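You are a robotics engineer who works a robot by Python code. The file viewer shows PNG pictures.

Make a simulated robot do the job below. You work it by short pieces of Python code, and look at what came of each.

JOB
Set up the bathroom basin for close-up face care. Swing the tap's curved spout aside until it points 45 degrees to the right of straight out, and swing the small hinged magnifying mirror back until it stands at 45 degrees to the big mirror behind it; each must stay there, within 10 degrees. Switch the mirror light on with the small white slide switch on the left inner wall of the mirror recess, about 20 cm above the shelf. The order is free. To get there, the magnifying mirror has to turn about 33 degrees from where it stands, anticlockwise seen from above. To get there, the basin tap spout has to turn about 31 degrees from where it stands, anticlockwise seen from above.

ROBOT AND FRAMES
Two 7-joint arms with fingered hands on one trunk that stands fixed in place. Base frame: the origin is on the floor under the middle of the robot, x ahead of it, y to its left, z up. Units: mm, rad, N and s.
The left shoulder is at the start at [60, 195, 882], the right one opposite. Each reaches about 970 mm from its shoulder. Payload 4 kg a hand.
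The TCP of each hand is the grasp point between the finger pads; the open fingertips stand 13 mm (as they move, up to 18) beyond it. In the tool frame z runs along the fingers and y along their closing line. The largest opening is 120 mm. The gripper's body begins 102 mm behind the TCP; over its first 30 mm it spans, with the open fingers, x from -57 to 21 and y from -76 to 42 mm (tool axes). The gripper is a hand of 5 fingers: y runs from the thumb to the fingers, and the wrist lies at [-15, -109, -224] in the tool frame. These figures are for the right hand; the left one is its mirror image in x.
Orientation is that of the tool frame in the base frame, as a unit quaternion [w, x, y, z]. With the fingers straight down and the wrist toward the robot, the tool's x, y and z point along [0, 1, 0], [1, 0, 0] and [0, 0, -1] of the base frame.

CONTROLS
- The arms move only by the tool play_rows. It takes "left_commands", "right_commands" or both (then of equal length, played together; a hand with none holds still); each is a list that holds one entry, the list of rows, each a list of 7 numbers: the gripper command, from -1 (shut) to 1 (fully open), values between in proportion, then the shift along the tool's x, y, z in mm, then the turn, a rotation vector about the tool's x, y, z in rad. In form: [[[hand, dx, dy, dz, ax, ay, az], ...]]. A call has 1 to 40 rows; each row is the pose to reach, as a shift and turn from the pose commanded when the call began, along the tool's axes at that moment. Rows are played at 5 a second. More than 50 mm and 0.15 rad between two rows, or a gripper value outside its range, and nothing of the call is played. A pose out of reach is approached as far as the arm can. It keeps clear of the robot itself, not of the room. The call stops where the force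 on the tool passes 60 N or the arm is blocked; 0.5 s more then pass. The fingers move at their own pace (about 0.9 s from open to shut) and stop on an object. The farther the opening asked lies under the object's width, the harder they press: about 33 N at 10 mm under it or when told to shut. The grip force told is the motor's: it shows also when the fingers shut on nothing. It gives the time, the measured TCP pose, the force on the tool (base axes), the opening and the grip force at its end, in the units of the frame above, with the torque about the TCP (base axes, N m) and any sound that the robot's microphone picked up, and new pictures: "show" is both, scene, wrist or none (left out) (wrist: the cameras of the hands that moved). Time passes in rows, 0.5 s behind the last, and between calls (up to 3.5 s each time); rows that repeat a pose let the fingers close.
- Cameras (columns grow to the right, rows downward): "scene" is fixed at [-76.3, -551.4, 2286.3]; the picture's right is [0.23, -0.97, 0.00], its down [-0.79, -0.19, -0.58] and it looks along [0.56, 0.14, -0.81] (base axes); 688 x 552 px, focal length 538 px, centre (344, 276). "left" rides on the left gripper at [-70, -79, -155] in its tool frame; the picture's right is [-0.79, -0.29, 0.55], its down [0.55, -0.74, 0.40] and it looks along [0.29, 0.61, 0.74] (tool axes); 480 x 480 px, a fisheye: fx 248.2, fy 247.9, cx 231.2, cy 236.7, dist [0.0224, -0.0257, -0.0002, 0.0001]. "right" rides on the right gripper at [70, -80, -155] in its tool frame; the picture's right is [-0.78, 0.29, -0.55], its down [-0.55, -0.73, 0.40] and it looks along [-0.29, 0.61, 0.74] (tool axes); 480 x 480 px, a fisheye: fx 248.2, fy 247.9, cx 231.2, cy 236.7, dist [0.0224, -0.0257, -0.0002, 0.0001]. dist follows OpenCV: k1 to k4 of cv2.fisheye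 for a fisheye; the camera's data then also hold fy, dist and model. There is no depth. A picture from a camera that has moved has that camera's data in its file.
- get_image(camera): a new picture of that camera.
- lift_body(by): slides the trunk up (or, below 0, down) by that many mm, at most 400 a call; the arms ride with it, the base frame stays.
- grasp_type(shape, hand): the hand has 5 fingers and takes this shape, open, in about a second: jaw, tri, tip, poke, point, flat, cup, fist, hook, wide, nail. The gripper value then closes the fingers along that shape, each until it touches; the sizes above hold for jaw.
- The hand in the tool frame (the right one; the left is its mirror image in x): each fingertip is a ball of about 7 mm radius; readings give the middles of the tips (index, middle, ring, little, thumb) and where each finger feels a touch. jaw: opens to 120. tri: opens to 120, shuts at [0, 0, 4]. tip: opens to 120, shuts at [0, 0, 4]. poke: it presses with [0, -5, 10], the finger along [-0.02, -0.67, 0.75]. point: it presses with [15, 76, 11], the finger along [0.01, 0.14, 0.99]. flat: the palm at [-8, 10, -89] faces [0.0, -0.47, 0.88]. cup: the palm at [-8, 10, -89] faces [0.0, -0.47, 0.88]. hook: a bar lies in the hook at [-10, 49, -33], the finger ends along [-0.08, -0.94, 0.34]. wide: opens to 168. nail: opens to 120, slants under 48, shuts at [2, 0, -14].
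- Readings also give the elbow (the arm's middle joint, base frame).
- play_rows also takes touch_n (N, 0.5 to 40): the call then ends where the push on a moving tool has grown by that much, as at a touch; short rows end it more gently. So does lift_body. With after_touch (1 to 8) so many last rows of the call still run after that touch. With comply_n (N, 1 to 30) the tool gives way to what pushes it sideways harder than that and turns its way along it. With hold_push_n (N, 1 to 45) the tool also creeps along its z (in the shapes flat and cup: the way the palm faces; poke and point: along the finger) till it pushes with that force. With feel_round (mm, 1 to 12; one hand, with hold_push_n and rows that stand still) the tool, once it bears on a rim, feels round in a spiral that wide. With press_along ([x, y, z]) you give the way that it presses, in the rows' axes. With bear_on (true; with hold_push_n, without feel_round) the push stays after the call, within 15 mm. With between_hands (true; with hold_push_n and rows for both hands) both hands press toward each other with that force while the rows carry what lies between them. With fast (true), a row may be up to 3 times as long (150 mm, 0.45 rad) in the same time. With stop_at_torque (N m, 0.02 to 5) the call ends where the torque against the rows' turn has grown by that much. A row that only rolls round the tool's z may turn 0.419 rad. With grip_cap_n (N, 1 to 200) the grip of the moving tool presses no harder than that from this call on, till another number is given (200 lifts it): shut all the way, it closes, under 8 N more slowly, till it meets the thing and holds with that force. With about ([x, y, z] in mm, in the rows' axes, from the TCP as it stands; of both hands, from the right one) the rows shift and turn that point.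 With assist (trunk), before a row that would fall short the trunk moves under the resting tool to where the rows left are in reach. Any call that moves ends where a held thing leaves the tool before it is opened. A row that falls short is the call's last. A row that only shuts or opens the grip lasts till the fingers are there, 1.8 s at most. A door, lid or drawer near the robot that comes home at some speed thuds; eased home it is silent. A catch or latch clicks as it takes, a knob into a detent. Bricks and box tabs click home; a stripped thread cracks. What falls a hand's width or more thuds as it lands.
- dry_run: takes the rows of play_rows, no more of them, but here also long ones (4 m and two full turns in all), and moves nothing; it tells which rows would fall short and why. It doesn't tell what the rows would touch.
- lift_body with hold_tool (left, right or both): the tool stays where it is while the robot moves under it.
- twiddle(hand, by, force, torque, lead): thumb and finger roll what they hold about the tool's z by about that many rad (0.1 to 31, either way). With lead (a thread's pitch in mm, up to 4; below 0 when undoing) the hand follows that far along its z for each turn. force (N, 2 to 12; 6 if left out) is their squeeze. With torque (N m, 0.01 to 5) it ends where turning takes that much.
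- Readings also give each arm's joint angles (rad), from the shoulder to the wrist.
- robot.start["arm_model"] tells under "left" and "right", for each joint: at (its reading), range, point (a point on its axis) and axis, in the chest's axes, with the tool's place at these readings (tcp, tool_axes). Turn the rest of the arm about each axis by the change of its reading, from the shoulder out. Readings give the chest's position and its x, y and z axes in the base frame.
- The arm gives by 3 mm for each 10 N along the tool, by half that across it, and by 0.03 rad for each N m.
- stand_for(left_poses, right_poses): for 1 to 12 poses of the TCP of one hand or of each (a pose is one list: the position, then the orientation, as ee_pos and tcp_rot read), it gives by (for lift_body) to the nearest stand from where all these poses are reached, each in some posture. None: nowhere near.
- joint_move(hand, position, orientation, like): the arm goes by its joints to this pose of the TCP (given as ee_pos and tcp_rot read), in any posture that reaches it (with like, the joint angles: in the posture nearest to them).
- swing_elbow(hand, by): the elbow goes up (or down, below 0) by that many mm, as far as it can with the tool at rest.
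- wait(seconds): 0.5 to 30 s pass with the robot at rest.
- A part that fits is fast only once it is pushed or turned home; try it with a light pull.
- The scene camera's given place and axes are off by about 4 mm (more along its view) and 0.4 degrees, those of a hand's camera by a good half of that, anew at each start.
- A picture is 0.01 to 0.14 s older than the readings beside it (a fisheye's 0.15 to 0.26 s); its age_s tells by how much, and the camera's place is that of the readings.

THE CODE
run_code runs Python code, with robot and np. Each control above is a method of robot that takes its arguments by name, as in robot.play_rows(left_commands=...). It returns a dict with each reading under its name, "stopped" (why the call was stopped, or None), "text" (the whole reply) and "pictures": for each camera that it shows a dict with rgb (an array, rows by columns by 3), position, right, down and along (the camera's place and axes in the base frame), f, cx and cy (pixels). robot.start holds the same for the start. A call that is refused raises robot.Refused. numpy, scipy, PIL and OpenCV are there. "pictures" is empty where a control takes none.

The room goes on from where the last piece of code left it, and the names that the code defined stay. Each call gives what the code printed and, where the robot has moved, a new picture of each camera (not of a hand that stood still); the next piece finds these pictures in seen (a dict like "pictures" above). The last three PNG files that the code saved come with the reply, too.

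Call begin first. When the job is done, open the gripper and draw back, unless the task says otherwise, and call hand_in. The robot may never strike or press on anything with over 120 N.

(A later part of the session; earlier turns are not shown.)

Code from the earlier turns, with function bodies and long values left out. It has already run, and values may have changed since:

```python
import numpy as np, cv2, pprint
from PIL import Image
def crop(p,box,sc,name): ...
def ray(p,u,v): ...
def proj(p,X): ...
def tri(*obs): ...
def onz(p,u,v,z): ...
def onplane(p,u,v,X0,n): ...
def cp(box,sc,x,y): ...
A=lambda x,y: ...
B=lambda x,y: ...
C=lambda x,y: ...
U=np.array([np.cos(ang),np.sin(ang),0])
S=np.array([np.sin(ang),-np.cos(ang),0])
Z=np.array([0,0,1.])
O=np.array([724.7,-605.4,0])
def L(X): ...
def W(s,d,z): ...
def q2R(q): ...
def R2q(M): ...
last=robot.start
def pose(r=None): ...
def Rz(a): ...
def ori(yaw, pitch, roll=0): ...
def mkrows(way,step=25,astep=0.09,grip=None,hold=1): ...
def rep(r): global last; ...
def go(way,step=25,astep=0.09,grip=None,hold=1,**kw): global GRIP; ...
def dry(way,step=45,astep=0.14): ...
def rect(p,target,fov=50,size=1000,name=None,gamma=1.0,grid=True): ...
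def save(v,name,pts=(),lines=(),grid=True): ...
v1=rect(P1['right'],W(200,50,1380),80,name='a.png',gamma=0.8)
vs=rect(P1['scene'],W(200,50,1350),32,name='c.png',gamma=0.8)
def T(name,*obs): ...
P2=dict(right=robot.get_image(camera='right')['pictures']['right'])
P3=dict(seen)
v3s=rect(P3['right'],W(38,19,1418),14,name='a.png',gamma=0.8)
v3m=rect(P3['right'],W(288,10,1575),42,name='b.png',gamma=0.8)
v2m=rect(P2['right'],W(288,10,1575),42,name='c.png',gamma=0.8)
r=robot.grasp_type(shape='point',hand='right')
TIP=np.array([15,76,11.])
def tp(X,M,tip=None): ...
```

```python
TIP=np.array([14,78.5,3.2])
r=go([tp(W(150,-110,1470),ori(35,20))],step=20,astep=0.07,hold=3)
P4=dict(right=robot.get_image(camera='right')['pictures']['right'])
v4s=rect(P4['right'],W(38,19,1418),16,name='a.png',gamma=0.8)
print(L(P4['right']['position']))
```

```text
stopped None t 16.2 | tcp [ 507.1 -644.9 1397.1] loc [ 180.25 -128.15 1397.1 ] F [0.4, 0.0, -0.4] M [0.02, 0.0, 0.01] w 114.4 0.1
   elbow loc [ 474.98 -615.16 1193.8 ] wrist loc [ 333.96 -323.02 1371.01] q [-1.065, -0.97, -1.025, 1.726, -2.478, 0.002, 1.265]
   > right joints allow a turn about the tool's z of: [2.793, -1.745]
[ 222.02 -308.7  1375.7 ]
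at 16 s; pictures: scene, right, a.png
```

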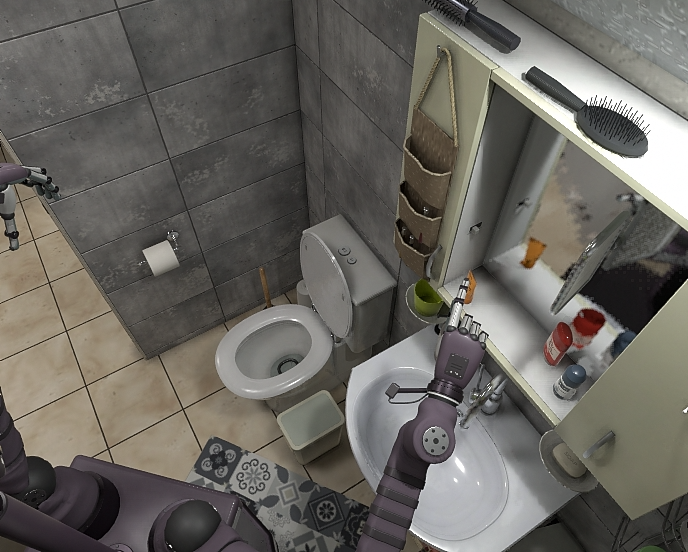

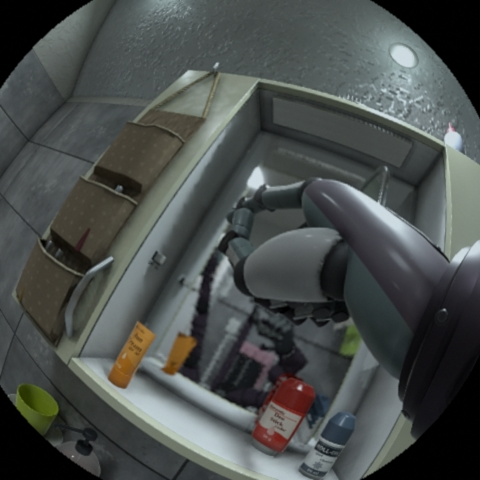

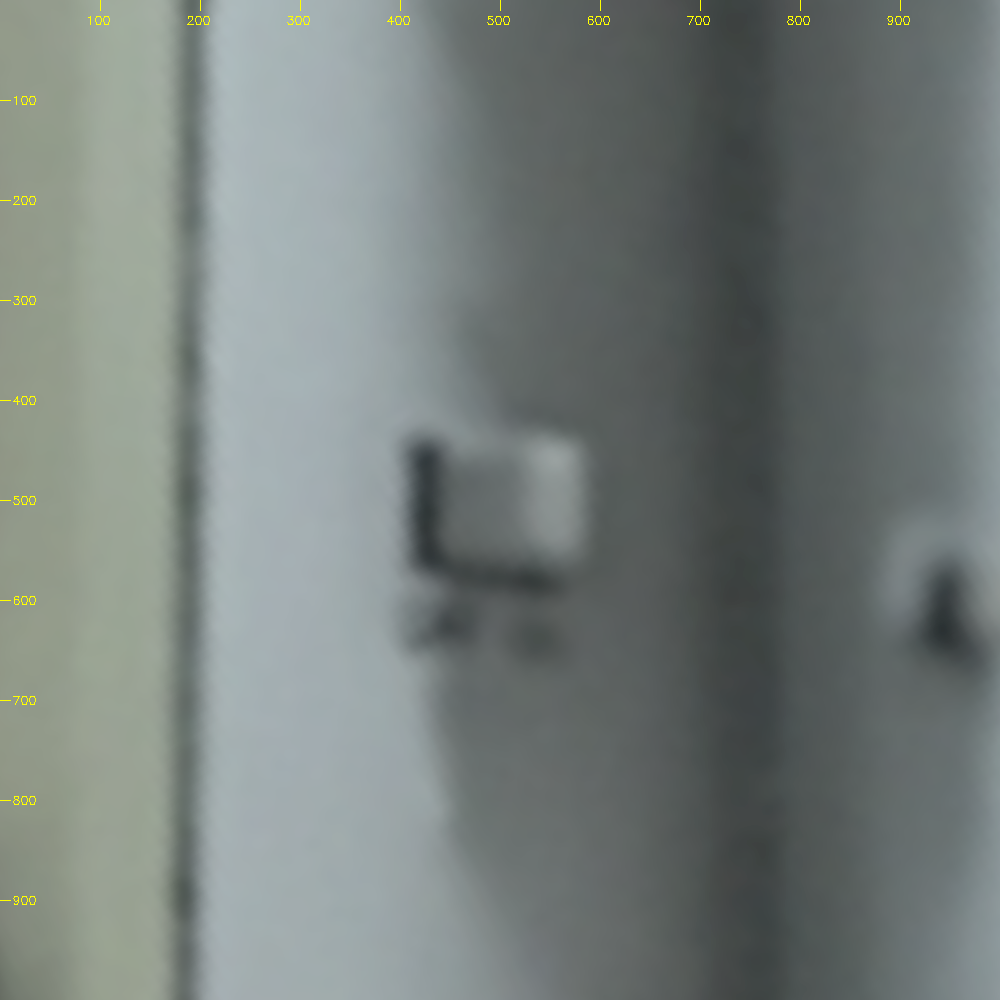

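```python
print(last['text'])
def avg(cam,n=6):
    ps=[robot.get_image(camera=cam)['pictures'][cam] for _ in range(n)]
    p=dict(ps[-1]); p['rgb']=np.mean([q['rgb'].astype(float) for q in ps],0).round().astype(np.uint8); return p
def wallview(p,name,s0=34,dr=(-45,90),zr=(1375,1460),sc=8):
    dd,zz=np.meshgrid(np.arange(dr[0],dr[1],1/sc),np.arange(zr[1],zr[0],-1/sc))
    X=O+s0*S+dd[...,None]*U+zz[...,None]*Z
    m=proj(p,X).astype(np.float32)
    im=cv2.remap(p['rgb'],m[...,0],m[...,1],cv2.INTER_CUBIC).astype(float)
    lo,hi=np.percentile(im,[0.2,99.5]); im=(np.clip((im-lo)/(hi-lo),0,1)**0.8*255).astype(np.uint8).copy()
    for d in range(-40,90,10):
        x=int((d-dr[0])*sc); cv2.line(im,(x,0),(x,10),(255,255,0),1); cv2.putText(im,str(d),(x-10,24),0,0.4,(255,255,0),1)
    for z in range(1380,1460,10):
        y=int((zr[1]-z)*sc); cv2.line(im,(0,y),(10,y),(255,255,0),1); cv2.putText(im,str(z),(12,y+4),0,0.4,(255,255,0),1)
    Image.fromarray(im).save(name)
Sa=avg('scene'); Ra=avg('right')
wallview(Sa,'a.png'); wallview(Ra,'b.png')
```

```text
time_s: 16.2
left_ee_pos: [456.9, 194.4, 1514.3]
left_tcp_rot: [-0.001, 0.707, 0.707, -0.001]
left_wrist_force: [1.0, 0.4, 1.3]
left_mean force: [-0.05, -0.11, -0.2]
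left_moment: [0.05, 0.03, 0.0]
left_width: 119.4
left_grasp_force: 0.0
left_shape: jaw
left_fingertips: [[-6.2, 67.2, 4.7], [10.8, 65.7, 5.4], [27.7, 67.5, -0.1], [43.4, 69.4, -18.2], [0.1, -66.9, 2.4]]
left_joint angles: [-0.517, 0.278, 0.504, 0.606, -0.934, 1.941, 0.36]
left_elbow: [164.8, 231.1, 1419.8]
right_ee_pos: [507.1, -644.9, 1397.1]
right_tcp_rot: [0.438, 0.625, 0.529, 0.371]
right_wrist_force: [0.4, 0.0, -0.4]
right_mean force: [0.26, -0.2, 0.02]
right_moment: [0.02, 0.0, 0.01]
right_width: 114.4
right_grasp_force: 0.1
right_shape: point
right_fingertips: [[13.5, 74.0, 4.1], [-8.0, -10.7, -67.7], [-24.3, -13.0, -74.7], [-36.8, -11.9, -80.7], [19.0, 45.5, -30.0]]
right_joint angles: [-1.065, -0.97, -1.025, 1.726, -2.478, 0.002, 1.265]
right_elbow: [-47.3, -515.7, 1193.8]
right joints allow a turn about the tool's z of: [2.793, -1.745]
trunk travel left (down, up): [-504.0, 86.0]
chest position: [5.2, 0.5, 1082.5]
chest axes: [[1.0, -0.0001, -0.005], [0.0001, 1.0, 0.0003], [0.005, -0.0003, 1.0]]
at 16 s; pictures: a.png, b.png
```

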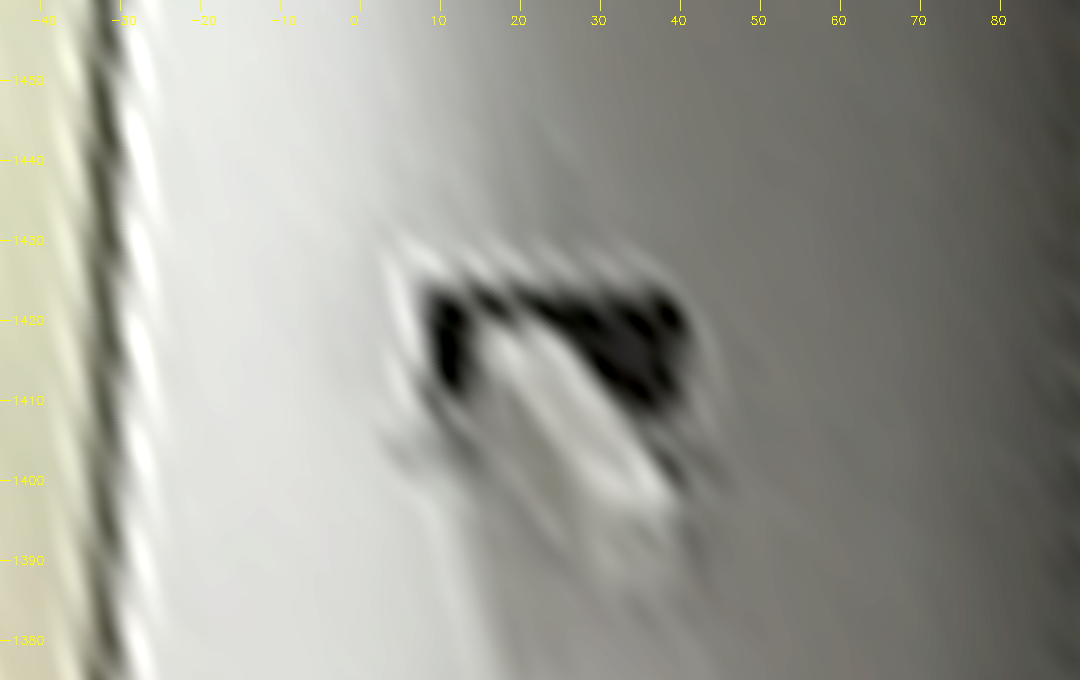

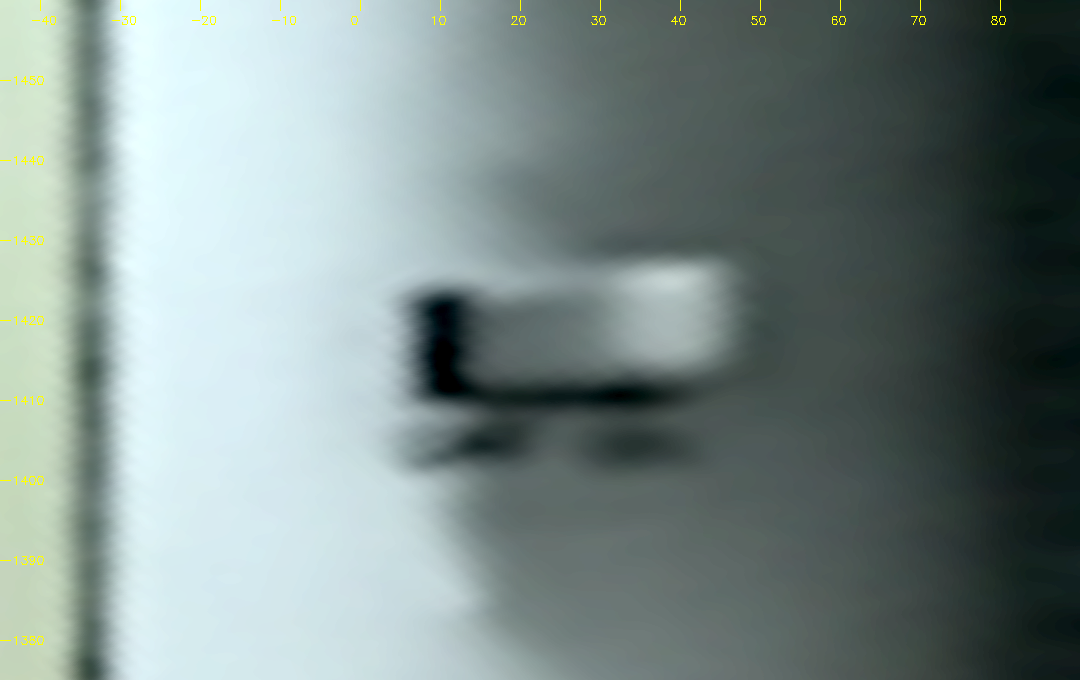

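```python
TIP=np.array(last['right_fingertips'][0])
def tipnow():
    p,M=pose(); t=p+M@np.array(last['right_fingertips'][0]); print('   tip loc',L(t), 'F loc',np.array([S,U,Z])@np.array(last.get('right_mean force',last['right_wrist_force']))); return t
Msw=ori(30,25)
way=[tp(W(100,-80,1425),Msw),tp(W(62,-12,1417),Msw)]
dry(way)
r=go(way,step=12,astep=0.05,hold=3,touch_n=5); tipnow()
p=robot.get_image(camera='right')['pictures']['right']
v=rect(p,W(45,5,1418),35,gamma=0.8); save(v,'a.png',pts=[tipnow(),W(34,8,1417),W(45,13,1417)])
```

```text
every row is in reach
right fingertips at the last pose, as now bent (base frame): [[675.0, -641.0, 1418.0], [571.0, -638.0, 1371.0], [560.0, -651.0, 1372.0], [553.0, -663.0, 1375.0], [634.0, -625.0, 1406.0]]
stopped None t 22.8 | tcp [ 634.5 -646.  1352.2] loc [  92.05  -36.2  1352.2 ] F [-0.3, 0.8, -0.9] M [0.01, 0.01, -0.01] w 114.4 0.1
   elbow loc [ 408.3  -516.34 1170.6 ] wrist loc [ 229.75 -244.28 1347.34] q [-1.485, -1.002, -1.213, 1.566, -2.532, 0.255, 1.124]
   > right joints allow a turn about the tool's z of: [2.443, -1.396]
   tip loc [  62.81  -12.93 1417.61] F loc [ 0.35  0.01 -0.01]
   tip loc [  62.81  -12.93 1417.61] F loc [ 0.35  0.01 -0.01]
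at 23 s; pictures: scene, right, a.png
```

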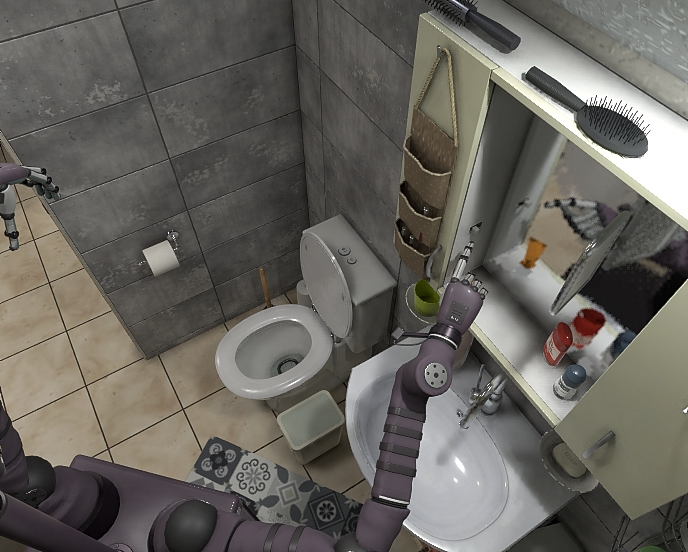

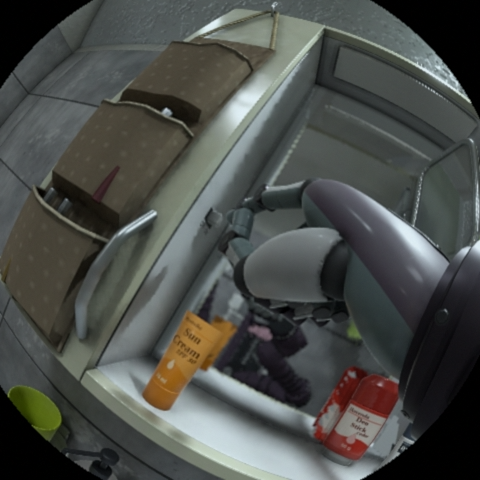

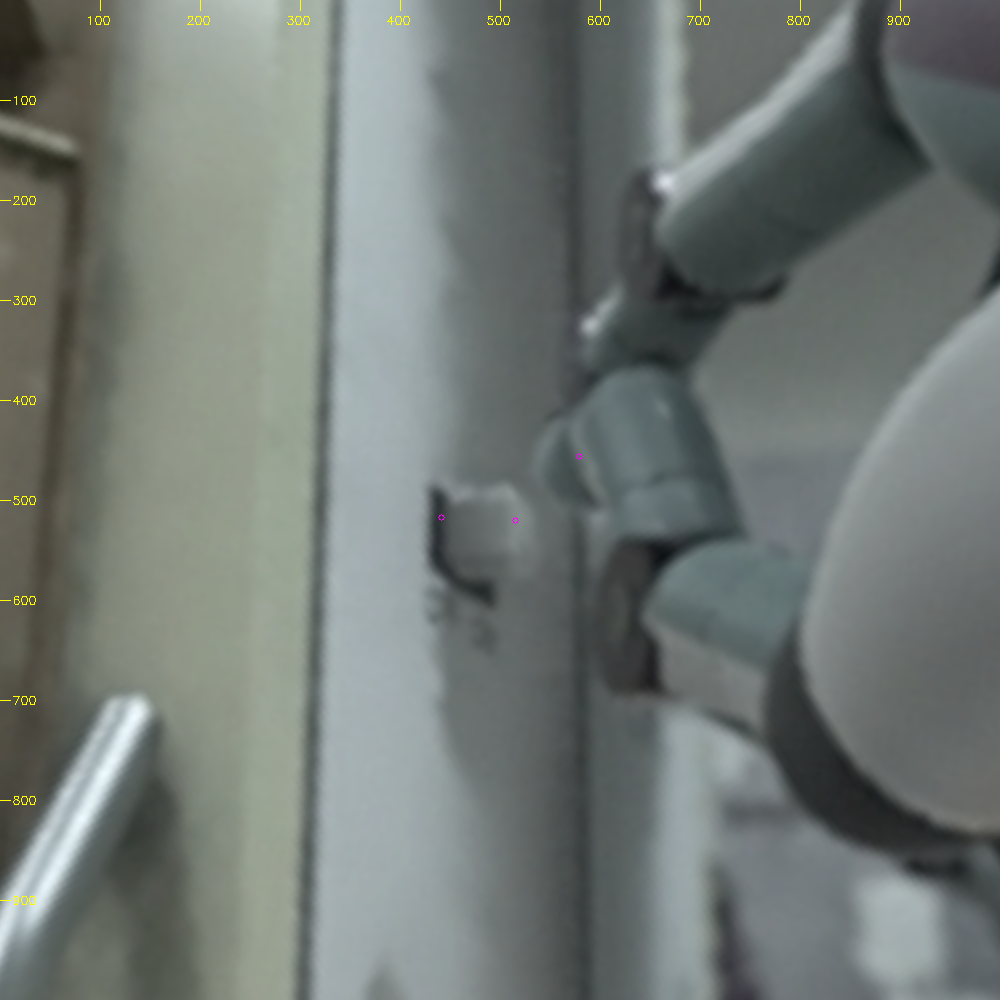

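```python
Psw_before=p
r=go([tp(W(50,-8,1415.5),Msw)],step=5,hold=1,touch_n=3); tipnow()
r=go([tp(W(37,-8,1415.5),Msw)],step=1.0,hold=2,touch_n=2); tipnow()
```

```text
stopped None t 24.0 | tcp [ 648.7 -639.4 1349.7] loc [  77.41  -30.65 1349.7 ] F [0.8, 1.0, -0.2] M [0.02, 0.03, 0.01] w 114.4 0.1
   elbow loc [ 402.75 -507.22 1167.2 ] wrist loc [ 215.39 -238.57 1346.23] q [-1.529, -1.007, -1.225, 1.553, -2.541, 0.284, 1.124]
   > right joints allow a turn about the tool's z of: [2.443, -1.396]
   tip loc [  48.33   -6.85 1414.99] F loc [-1.27 -0.13 -0.2 ]
stopped None t 27.2 | tcp [ 655.9 -630.8 1351.4] loc [  66.23  -31.5  1351.4 ] F [-0.9, 0.2, 0.1] M [-0.01, 0.0, 0.01] w 114.4 0.1
   elbow loc [ 394.43 -499.83 1166.2 ] wrist loc [ 203.75 -239.7  1346.81] q [-1.553, -1.018, -1.223, 1.557, -2.56, 0.305, 1.121]
   > right joints allow a turn about the tool's z of: [2.443, -1.396]
   tip loc [  36.9    -8.19 1416.76] F loc [0.02 0.08 0.05]
at 27 s; pictures: scene, right
```

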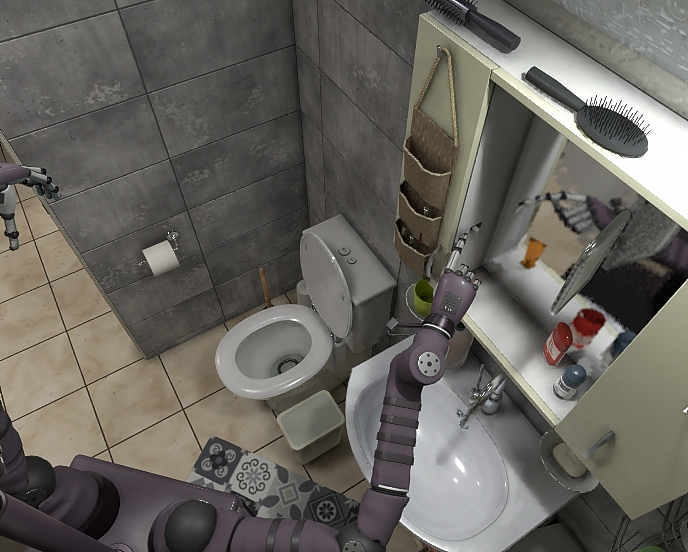

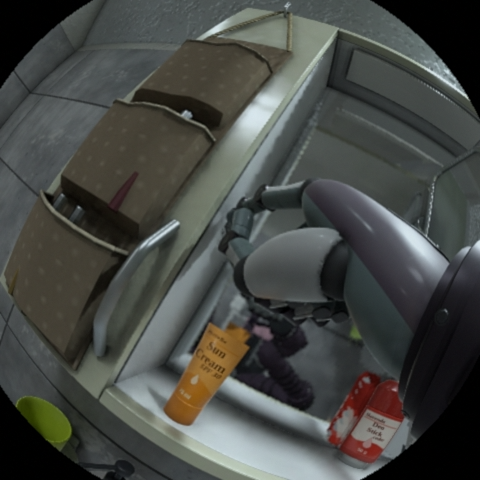

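```python
p=robot.get_image(camera='right')['pictures']['right']
v=rect(p,W(40,5,1418),30,gamma=0.8); save(v,'a.png',pts=[tipnow(),W(34,8,1417),W(45,13,1417)])
r=go([tp(W(31,-8,1415.5),Msw)],step=0.7,hold=2,touch_n=2); tipnow()
ps=robot.get_image(camera='scene')['pictures']['scene']
v=rect(ps,W(40,5,1418),8,gamma=0.8); save(v,'b.png',pts=[tipnow(),W(34,8,1417),W(45,13,1417)])
```

```text
tip loc [  36.9    -8.19 1416.76] F loc [0.02 0.08 0.05]
stopped stopped in row 8 (right hand): the force on the tool changed by as much as was asked; the commanded pose now lies on the row's line, as far along as the tool got t 29.2 | tcp [ 658.3 -631.3 1348.9] loc [  64.91  -29.43 1348.9 ] F [-1.9, -1.4, 0.0] M [0.06, -0.1, -0.03] w 114.4 0.1
   elbow loc [ 392.19 -497.82 1161.4 ] wrist loc [ 201.32 -238.36 1343.91] q [-1.567, -1.031, -1.216, 1.56, -2.578, 0.321, 1.122]
   > right joints allow a turn about the tool's z of: [2.443, -1.396]
   > stopped in row 8 (right hand): the force on the tool changed by as much as was asked; the commanded pose now lies on the row's line, as far along as the tool got
   tip loc [  36.04   -5.87 1414.37] F loc [ 2.33 -0.38  0.  ]
   tip loc [  36.04   -5.87 1414.37] F loc [ 2.33 -0.38  0.  ]
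at 29 s; pictures: scene, a.png, b.png
```

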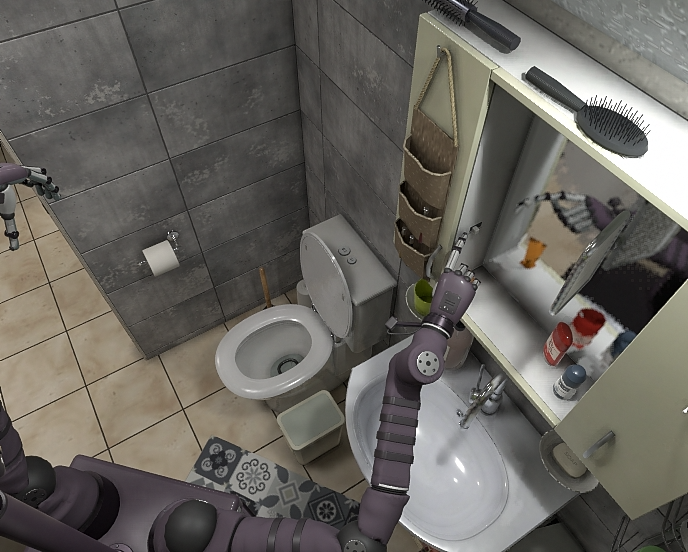

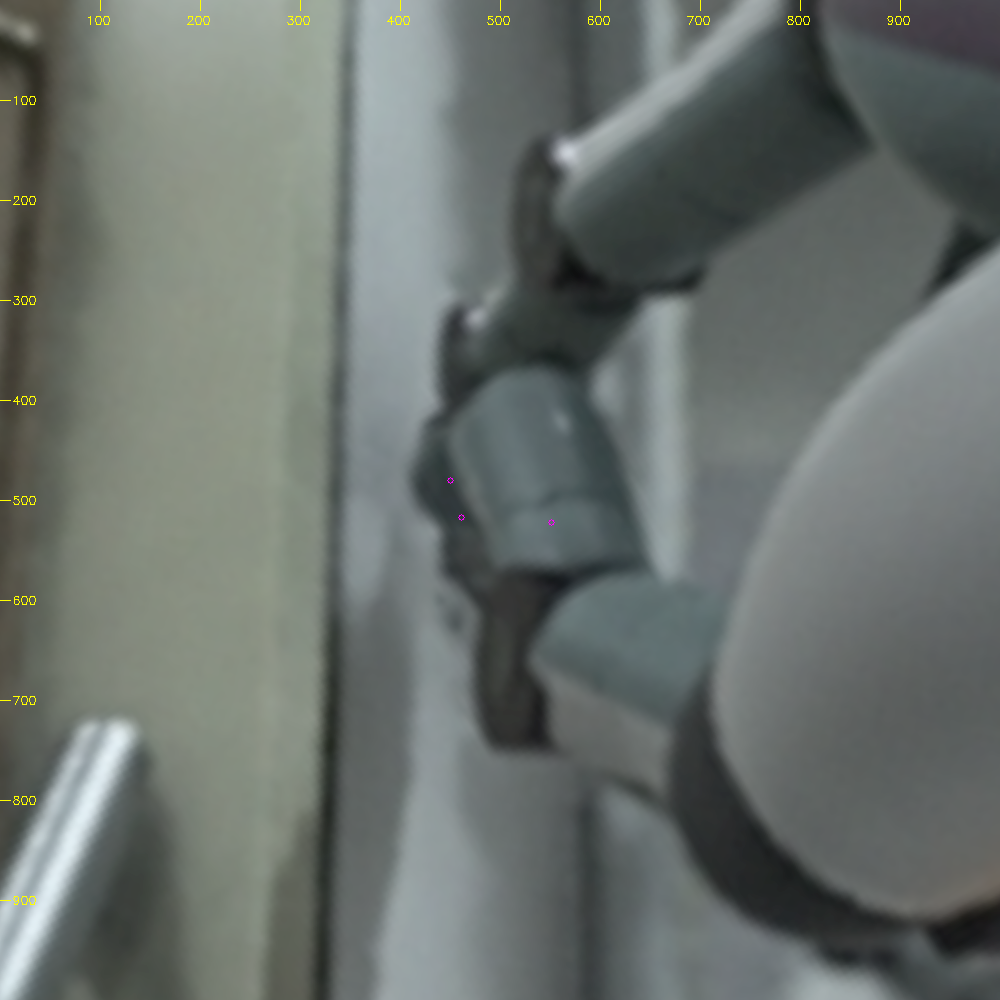

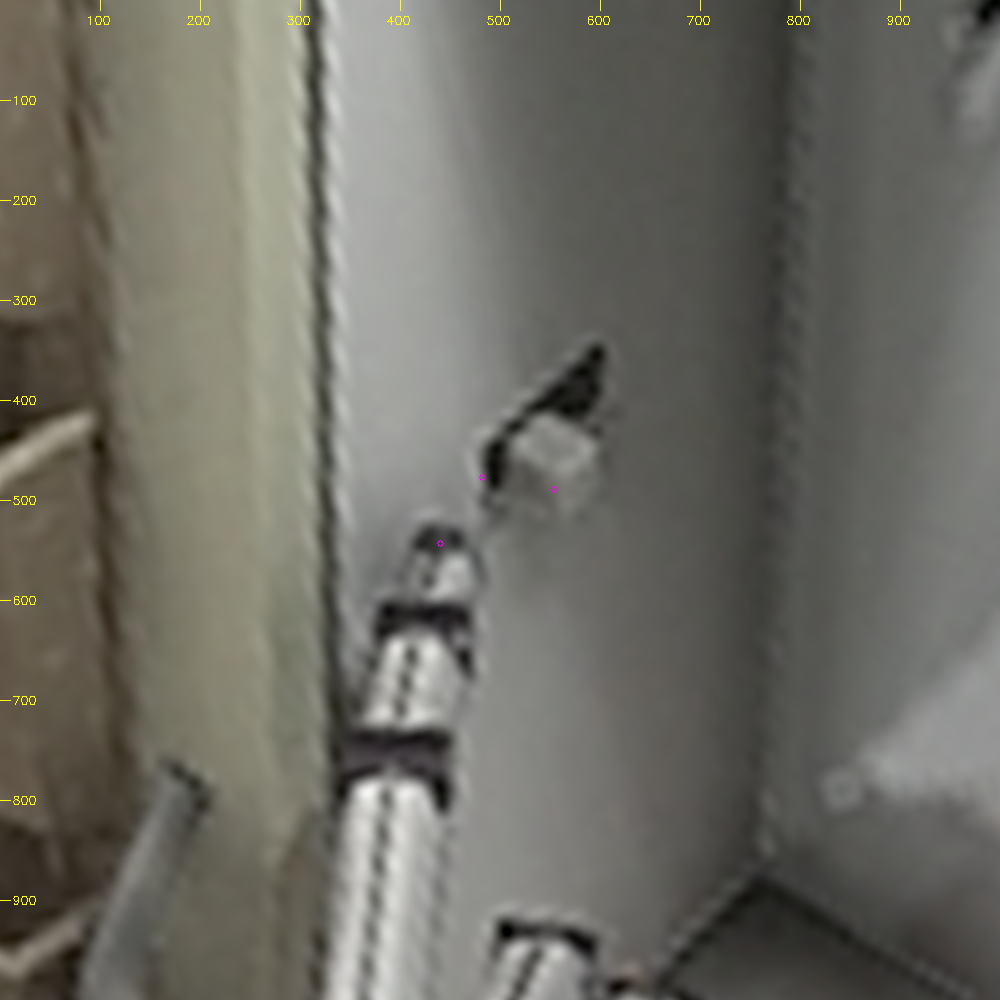

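```python
def rel(ds,dd,dz,step=1.0,hold=2,**kw):
    p,M=pose(); r=go([(p+ds*S+dd*U+dz*Z,M)],step=step,hold=hold,**kw); tipnow(); return r
r=rel(3.5,0,1.5,step=1.5)
r=rel(0,20,0,step=1.0,touch_n=2.5)
print([l for l in r['text'].split('\n') if 'touch' in l or 'sound' in l])
ps=robot.get_image(camera='scene')['pictures']['scene']
v=rect(ps,W(40,5,1418),8,gamma=0.8); save(v,'b.png',pts=[tipnow()])
```

```text
stopped None t 30.4 | tcp [ 655.5 -631.5 1351.1] loc [  67.01  -31.3  1351.1 ] F [0.1, 0.5, -0.2] M [0.0, 0.0, -0.02] w 0.0 0.1
   elbow loc [ 393.9  -502.87 1166.1 ] wrist loc [ 205.15 -239.1  1346.59] q [-1.555, -1.021, -1.218, 1.559, -2.562, 0.311, 1.117]
   > right joints allow a turn about the tool's z of: [2.443, -1.396]
   tip loc [  36.77   -8.2  1417.81] F loc [0.33 0.43 0.11]
stopped None t 35.9 | tcp [ 670.7 -646.7 1350.9] loc [  67.27   -9.8  1350.9 ] F [0.0, 0.4, -0.5] M [0.0, -0.03, 0.05] w 114.4 0.1
   elbow loc [ 381.51 -492.46 1168.9 ] wrist loc [ 205.24 -217.72 1346.67] q [-1.606, -1.007, -1.26, 1.473, -2.531, 0.269, 1.084]
   > right joints allow a turn about the tool's z of: [2.094, -1.222]
   tip loc [  37.57   14.45 1415.15] F loc [ 0.14 -0.48 -0.28]
['right_touch: [[9.9, 80.1, 10.0], -, -, -, -]']
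   tip loc [  37.57   14.45 1415.15] F loc [ 0.14 -0.48 -0.28]
at 36 s; pictures: scene, right, b.png
```

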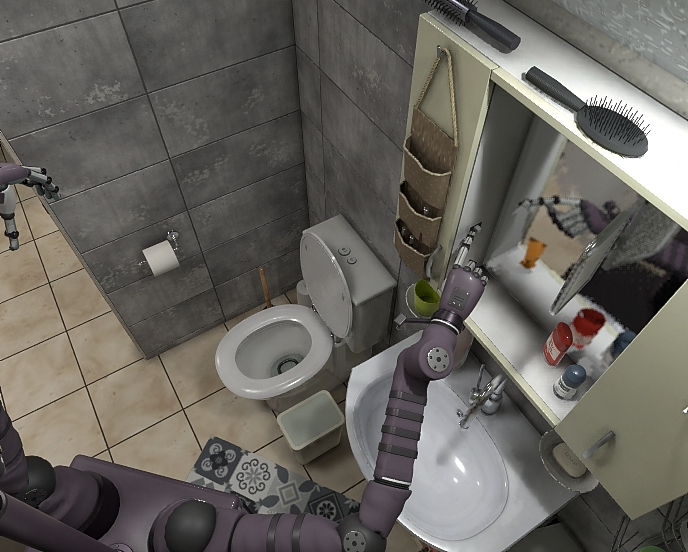

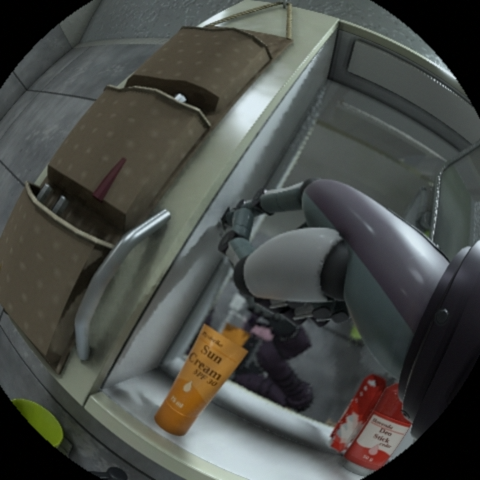

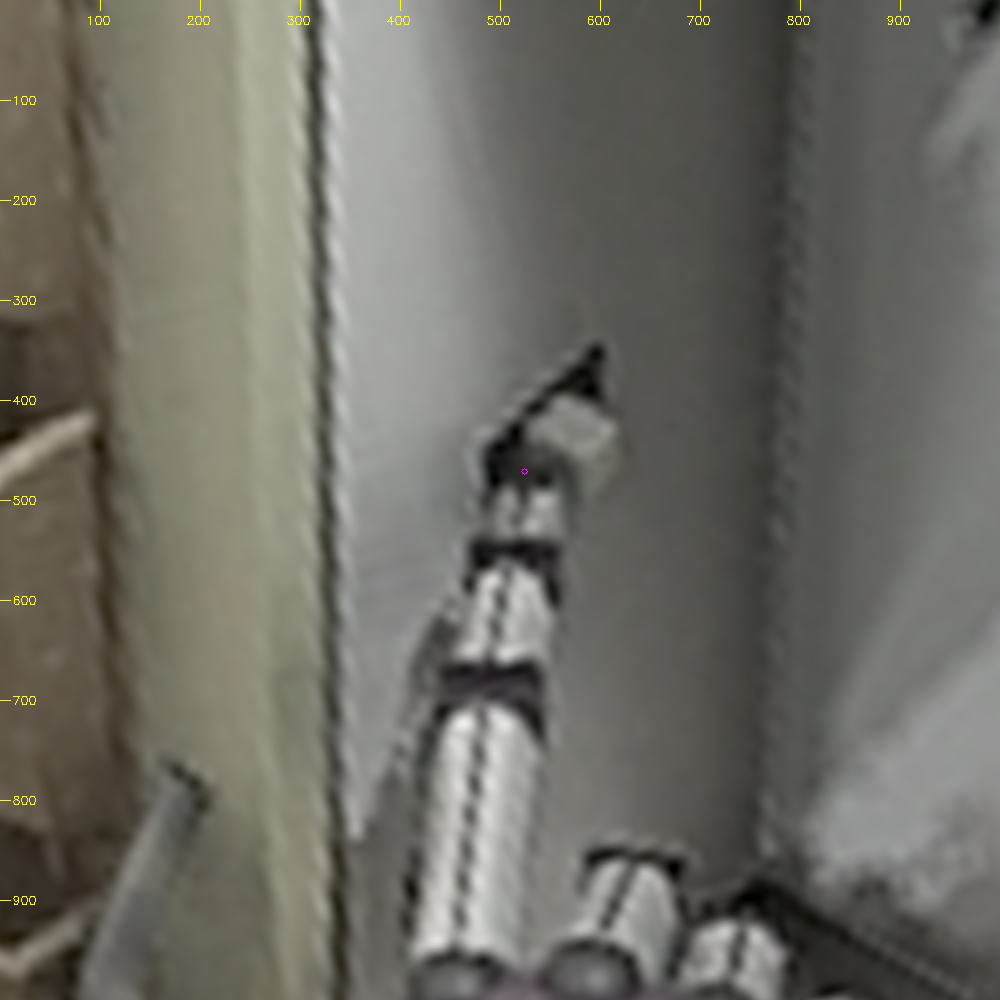

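```python
r=rel(0.5,12,0.5,step=0.8,touch_n=3)
print([l for l in r['text'].split('\n') if 'touch' in l or 'sound' in l])
ps=robot.get_image(camera='scene')['pictures']['scene']
v=rect(ps,W(40,5,1418),8,gamma=0.8); save(v,'b.png',pts=[tipnow()])
```

```text
stopped stopped in row 17 (right hand): the force on the tool changed by as much as was asked; the commanded pose now lies on the row's line, as far along as the tool got t 39.9 | tcp [ 676.7 -654.  1351.5] loc [  68.31   -0.41 1351.5 ] F [-1.7, 0.5, -0.8] M [-0.11, -0.03, 0.06] w 0.0 0.1
   elbow loc [ 375.94 -485.32 1174.3 ] wrist loc [ 206.46 -208.16 1345.64] q [-1.632, -1.002, -1.283, 1.426, -2.513, 0.237, 1.061]
   > right joints allow a turn about the tool's z of: [2.094, -1.047]
   > heard: click
   > stopped in row 17 (right hand): the force on the tool changed by as much as was asked; the commanded pose now lies on the row's line, as far along as the tool got
   tip loc [  37.22   22.16 1418.62] F loc [ 0.83 -1.57 -0.8 ]
['right_touch: [[10.6, 81.8, 8.4], -, -, -, -]']
   tip loc [  37.22   22.16 1418.62] F loc [ 0.83 -1.57 -0.8 ]
at 40 s; pictures: scene, right, b.png
```

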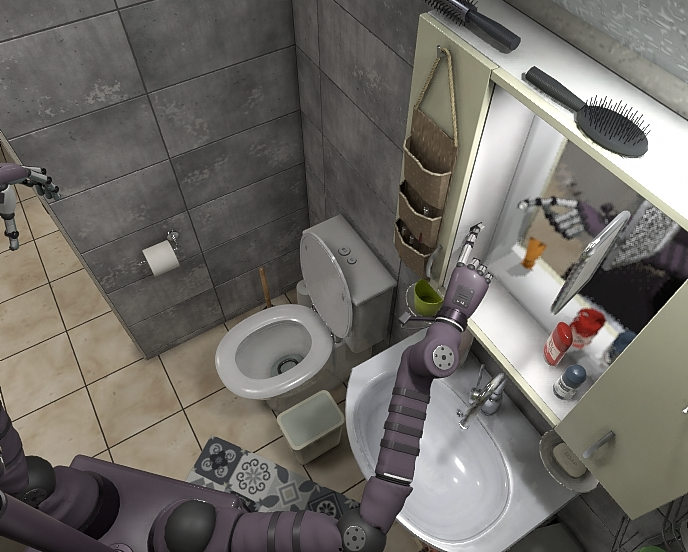

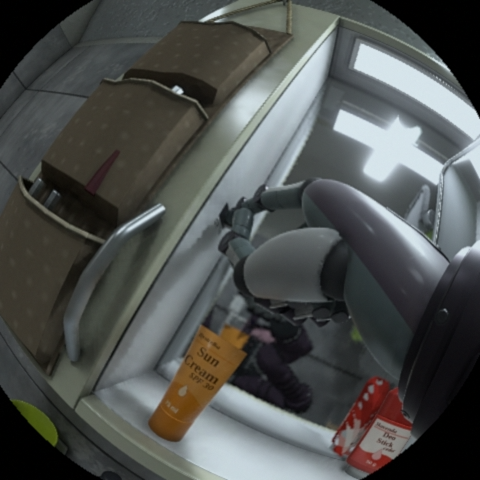

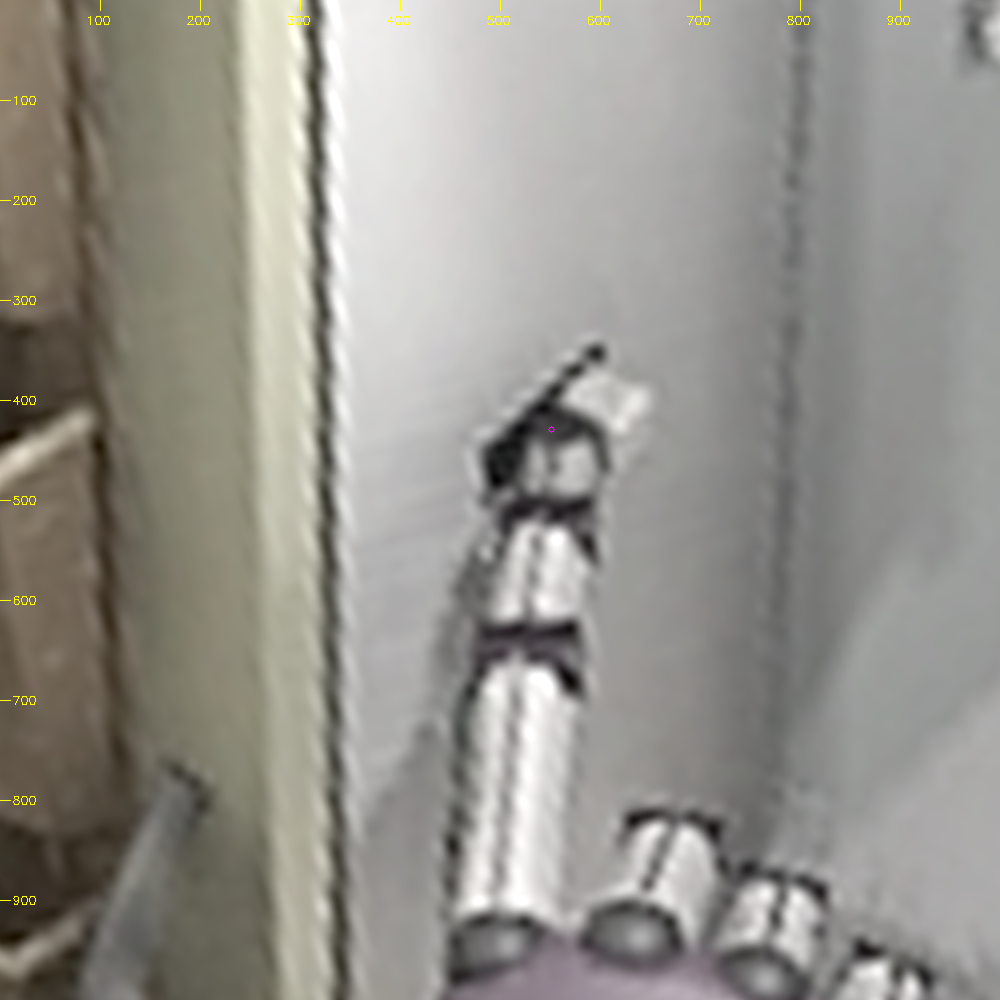

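```python
r=go([tp(W(42,5,1419),Msw),tp(W(70,-30,1428),Msw),tp(W(120,-110,1450),Msw)],step=10,hold=0); tipnow()
way=[tp(W(230,-150,1470),ori(-10,25))]
dry(way)
r=go(way,step=20,astep=0.07,hold=3); tipnow()
P5=dict(right=avg('right',3),scene=avg('scene',3))
v5m=rect(P5['right'],W(288,10,1575),46,name='a.png')
v5s=rect(P5['scene'],W(300,10,1575),22,name='b.png')
print(L(P5['right']['position']))
```

```text
stopped None t 43.8 | tcp [ 525.4 -618.3 1385.6] loc [ 148.43 -133.63 1385.6 ] F [-0.3, 0.5, -0.1] M [-0.02, 0.0, -0.03] w 114.1 0.2
   elbow loc [ 469.53 -609.58 1198.4 ] wrist loc [ 285.28 -342.27 1380.97] q [-1.101, -0.965, -0.972, 1.843, -2.367, 0.269, 1.147]
   > right joints allow a turn about the tool's z of: [2.618, -2.094]
   tip loc [ 118.84 -109.72 1452.56] F loc [-0.15 -0.56 -0.1 ]
every row is in reach
right fingertips at the last pose, as now bent (base frame): [[458.0, -665.0, 1471.0], [379.0, -596.0, 1424.0], [363.0, -599.0, 1425.0], [350.0, -603.0, 1428.0], [436.0, -627.0, 1459.0]]
stopped None t 46.5 | tcp [ 425.6 -644.6 1405.8] loc [ 236.95 -186.69 1405.8 ] F [0.5, -1.2, 1.4] M [0.0, -0.01, 0.03] w 114.1 0.0
   elbow loc [ 466.94 -636.84 1230.2 ] wrist loc [ 208.23 -434.55 1401.17] q [-0.997, -0.892, -0.826, 2.065, -2.656, 1.119, 1.389]
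   > right joints allow a turn about the tool's z of: [1.745, -0.873]
   tip loc [ 228.97 -149.3  1472.65] F loc [-0.07 -0.16 -0.69]
[ 138.34 -345.51 1399.5 ]
at 46 s; pictures: scene, right, a.png, b.png
```

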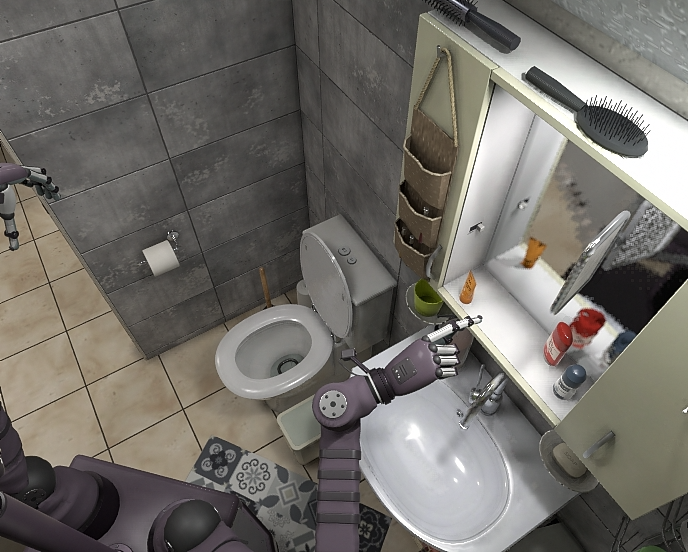

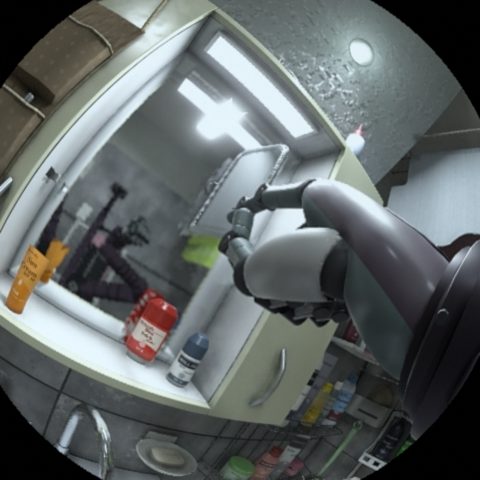

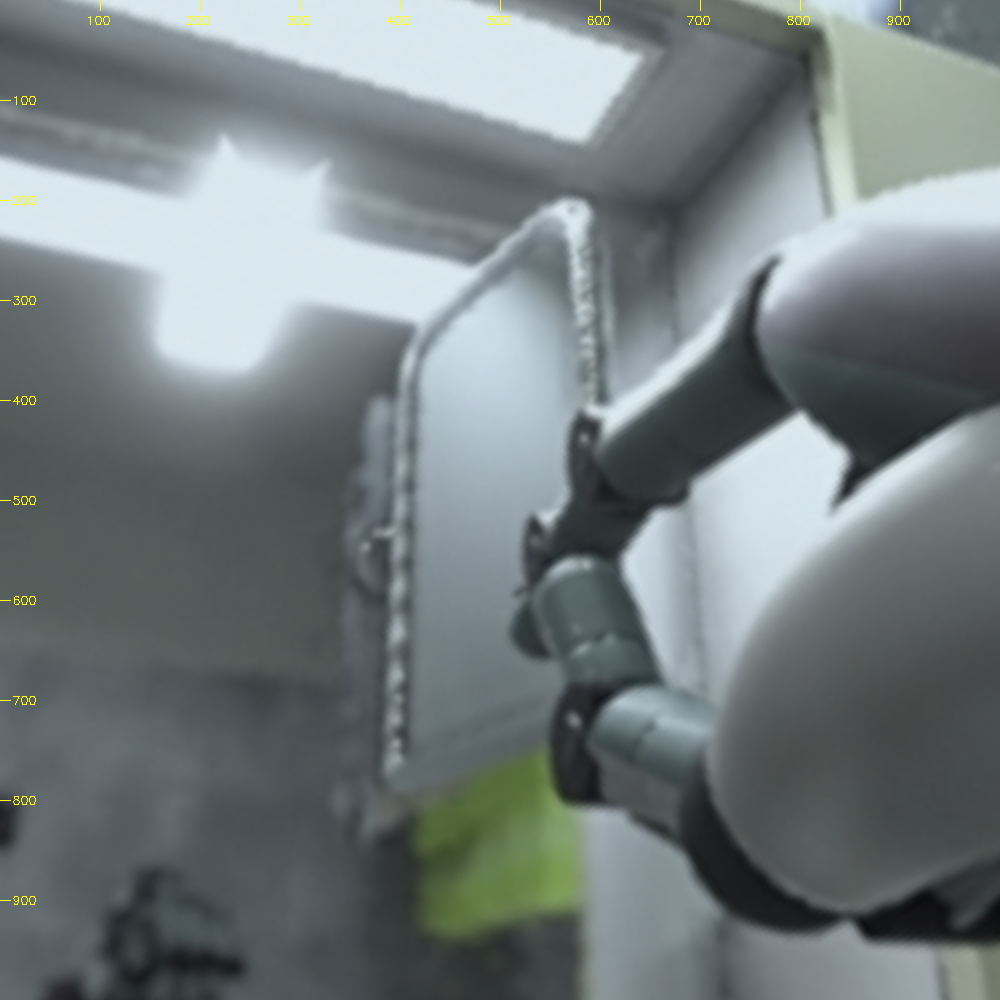

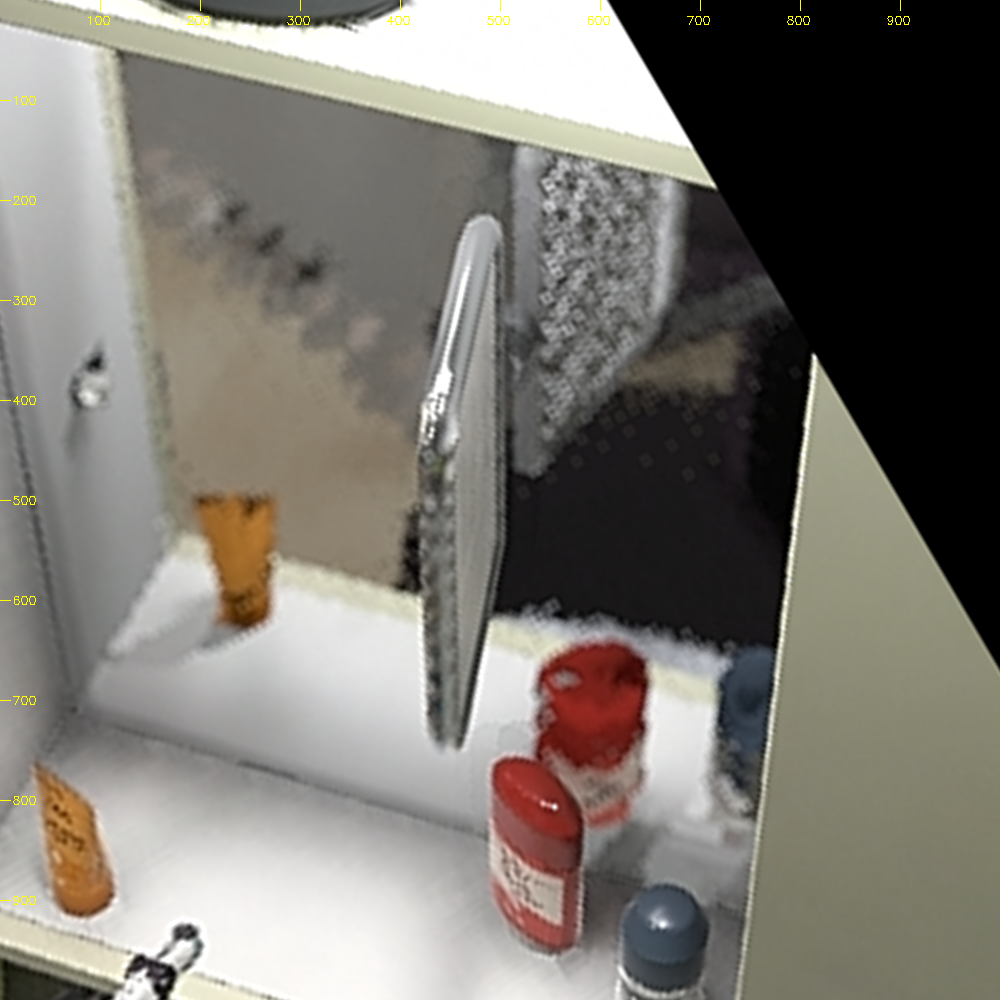

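```python
def edge_ang(v,a,b,z):
    A_=L(onz(v,*a,z)); B_=L(onz(v,*b,z)); d=B_-A_
    print('edge',A_,B_,'angle from normal (to right)',round(np.degrees(np.arctan2(d[0],-d[1])),1))
edge_ang(v5s,(462,240),(424,390),1668)
edge_ang(v5s,(502,548),(465,735),1484)
edge_ang(v5m,(420,328),(545,207),1670)
edge_ang(v5m,(410,793),(545,750),1484)
def mir(a,h=(268,76),r0=12,r1=127,z0=1482,z1=1671,off=0):
    e=np.array([np.sin(np.radians(a)),-np.cos(np.radians(a))]); n=np.array([-e[1],e[0]])
    pts=[]
    for r_,z in ((r0,z0),(r1,z0),(r1,z1),(r0,z1),(r0,z0)):
        q=np.array(h)+e*r_+n*off; pts.append(W(q[0],q[1],z))
    return pts
ims=[]
for v in (v5m,v5s,v3m,v2m):
    save(v,'t.png',lines=[mir(13.5)],pts=[W(268,76,1576)]); ims.append(np.array(Image.open('t.png'))[100:900,250:750])
Image.fromarray(np.hstack(ims)).save('a.png')
```

```text
edge [ 272.99   44.95 1668.  ] [ 287.29  -31.67 1668.  ] angle from normal (to right) 10.6
edge [ 281.7    63.95 1484.  ] [ 300.9   -33.49 1484.  ] angle from normal (to right) 11.1
edge [ 270.41   54.78 1670.  ] [ 285.47  -37.59 1670.  ] angle from normal (to right) 9.3
edge [ 283.6    88.19 1484.  ] [ 299.91    0.63 1484.  ] angle from normal (to right) 10.6
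at 46 s; pictures: t.png, a.png
```

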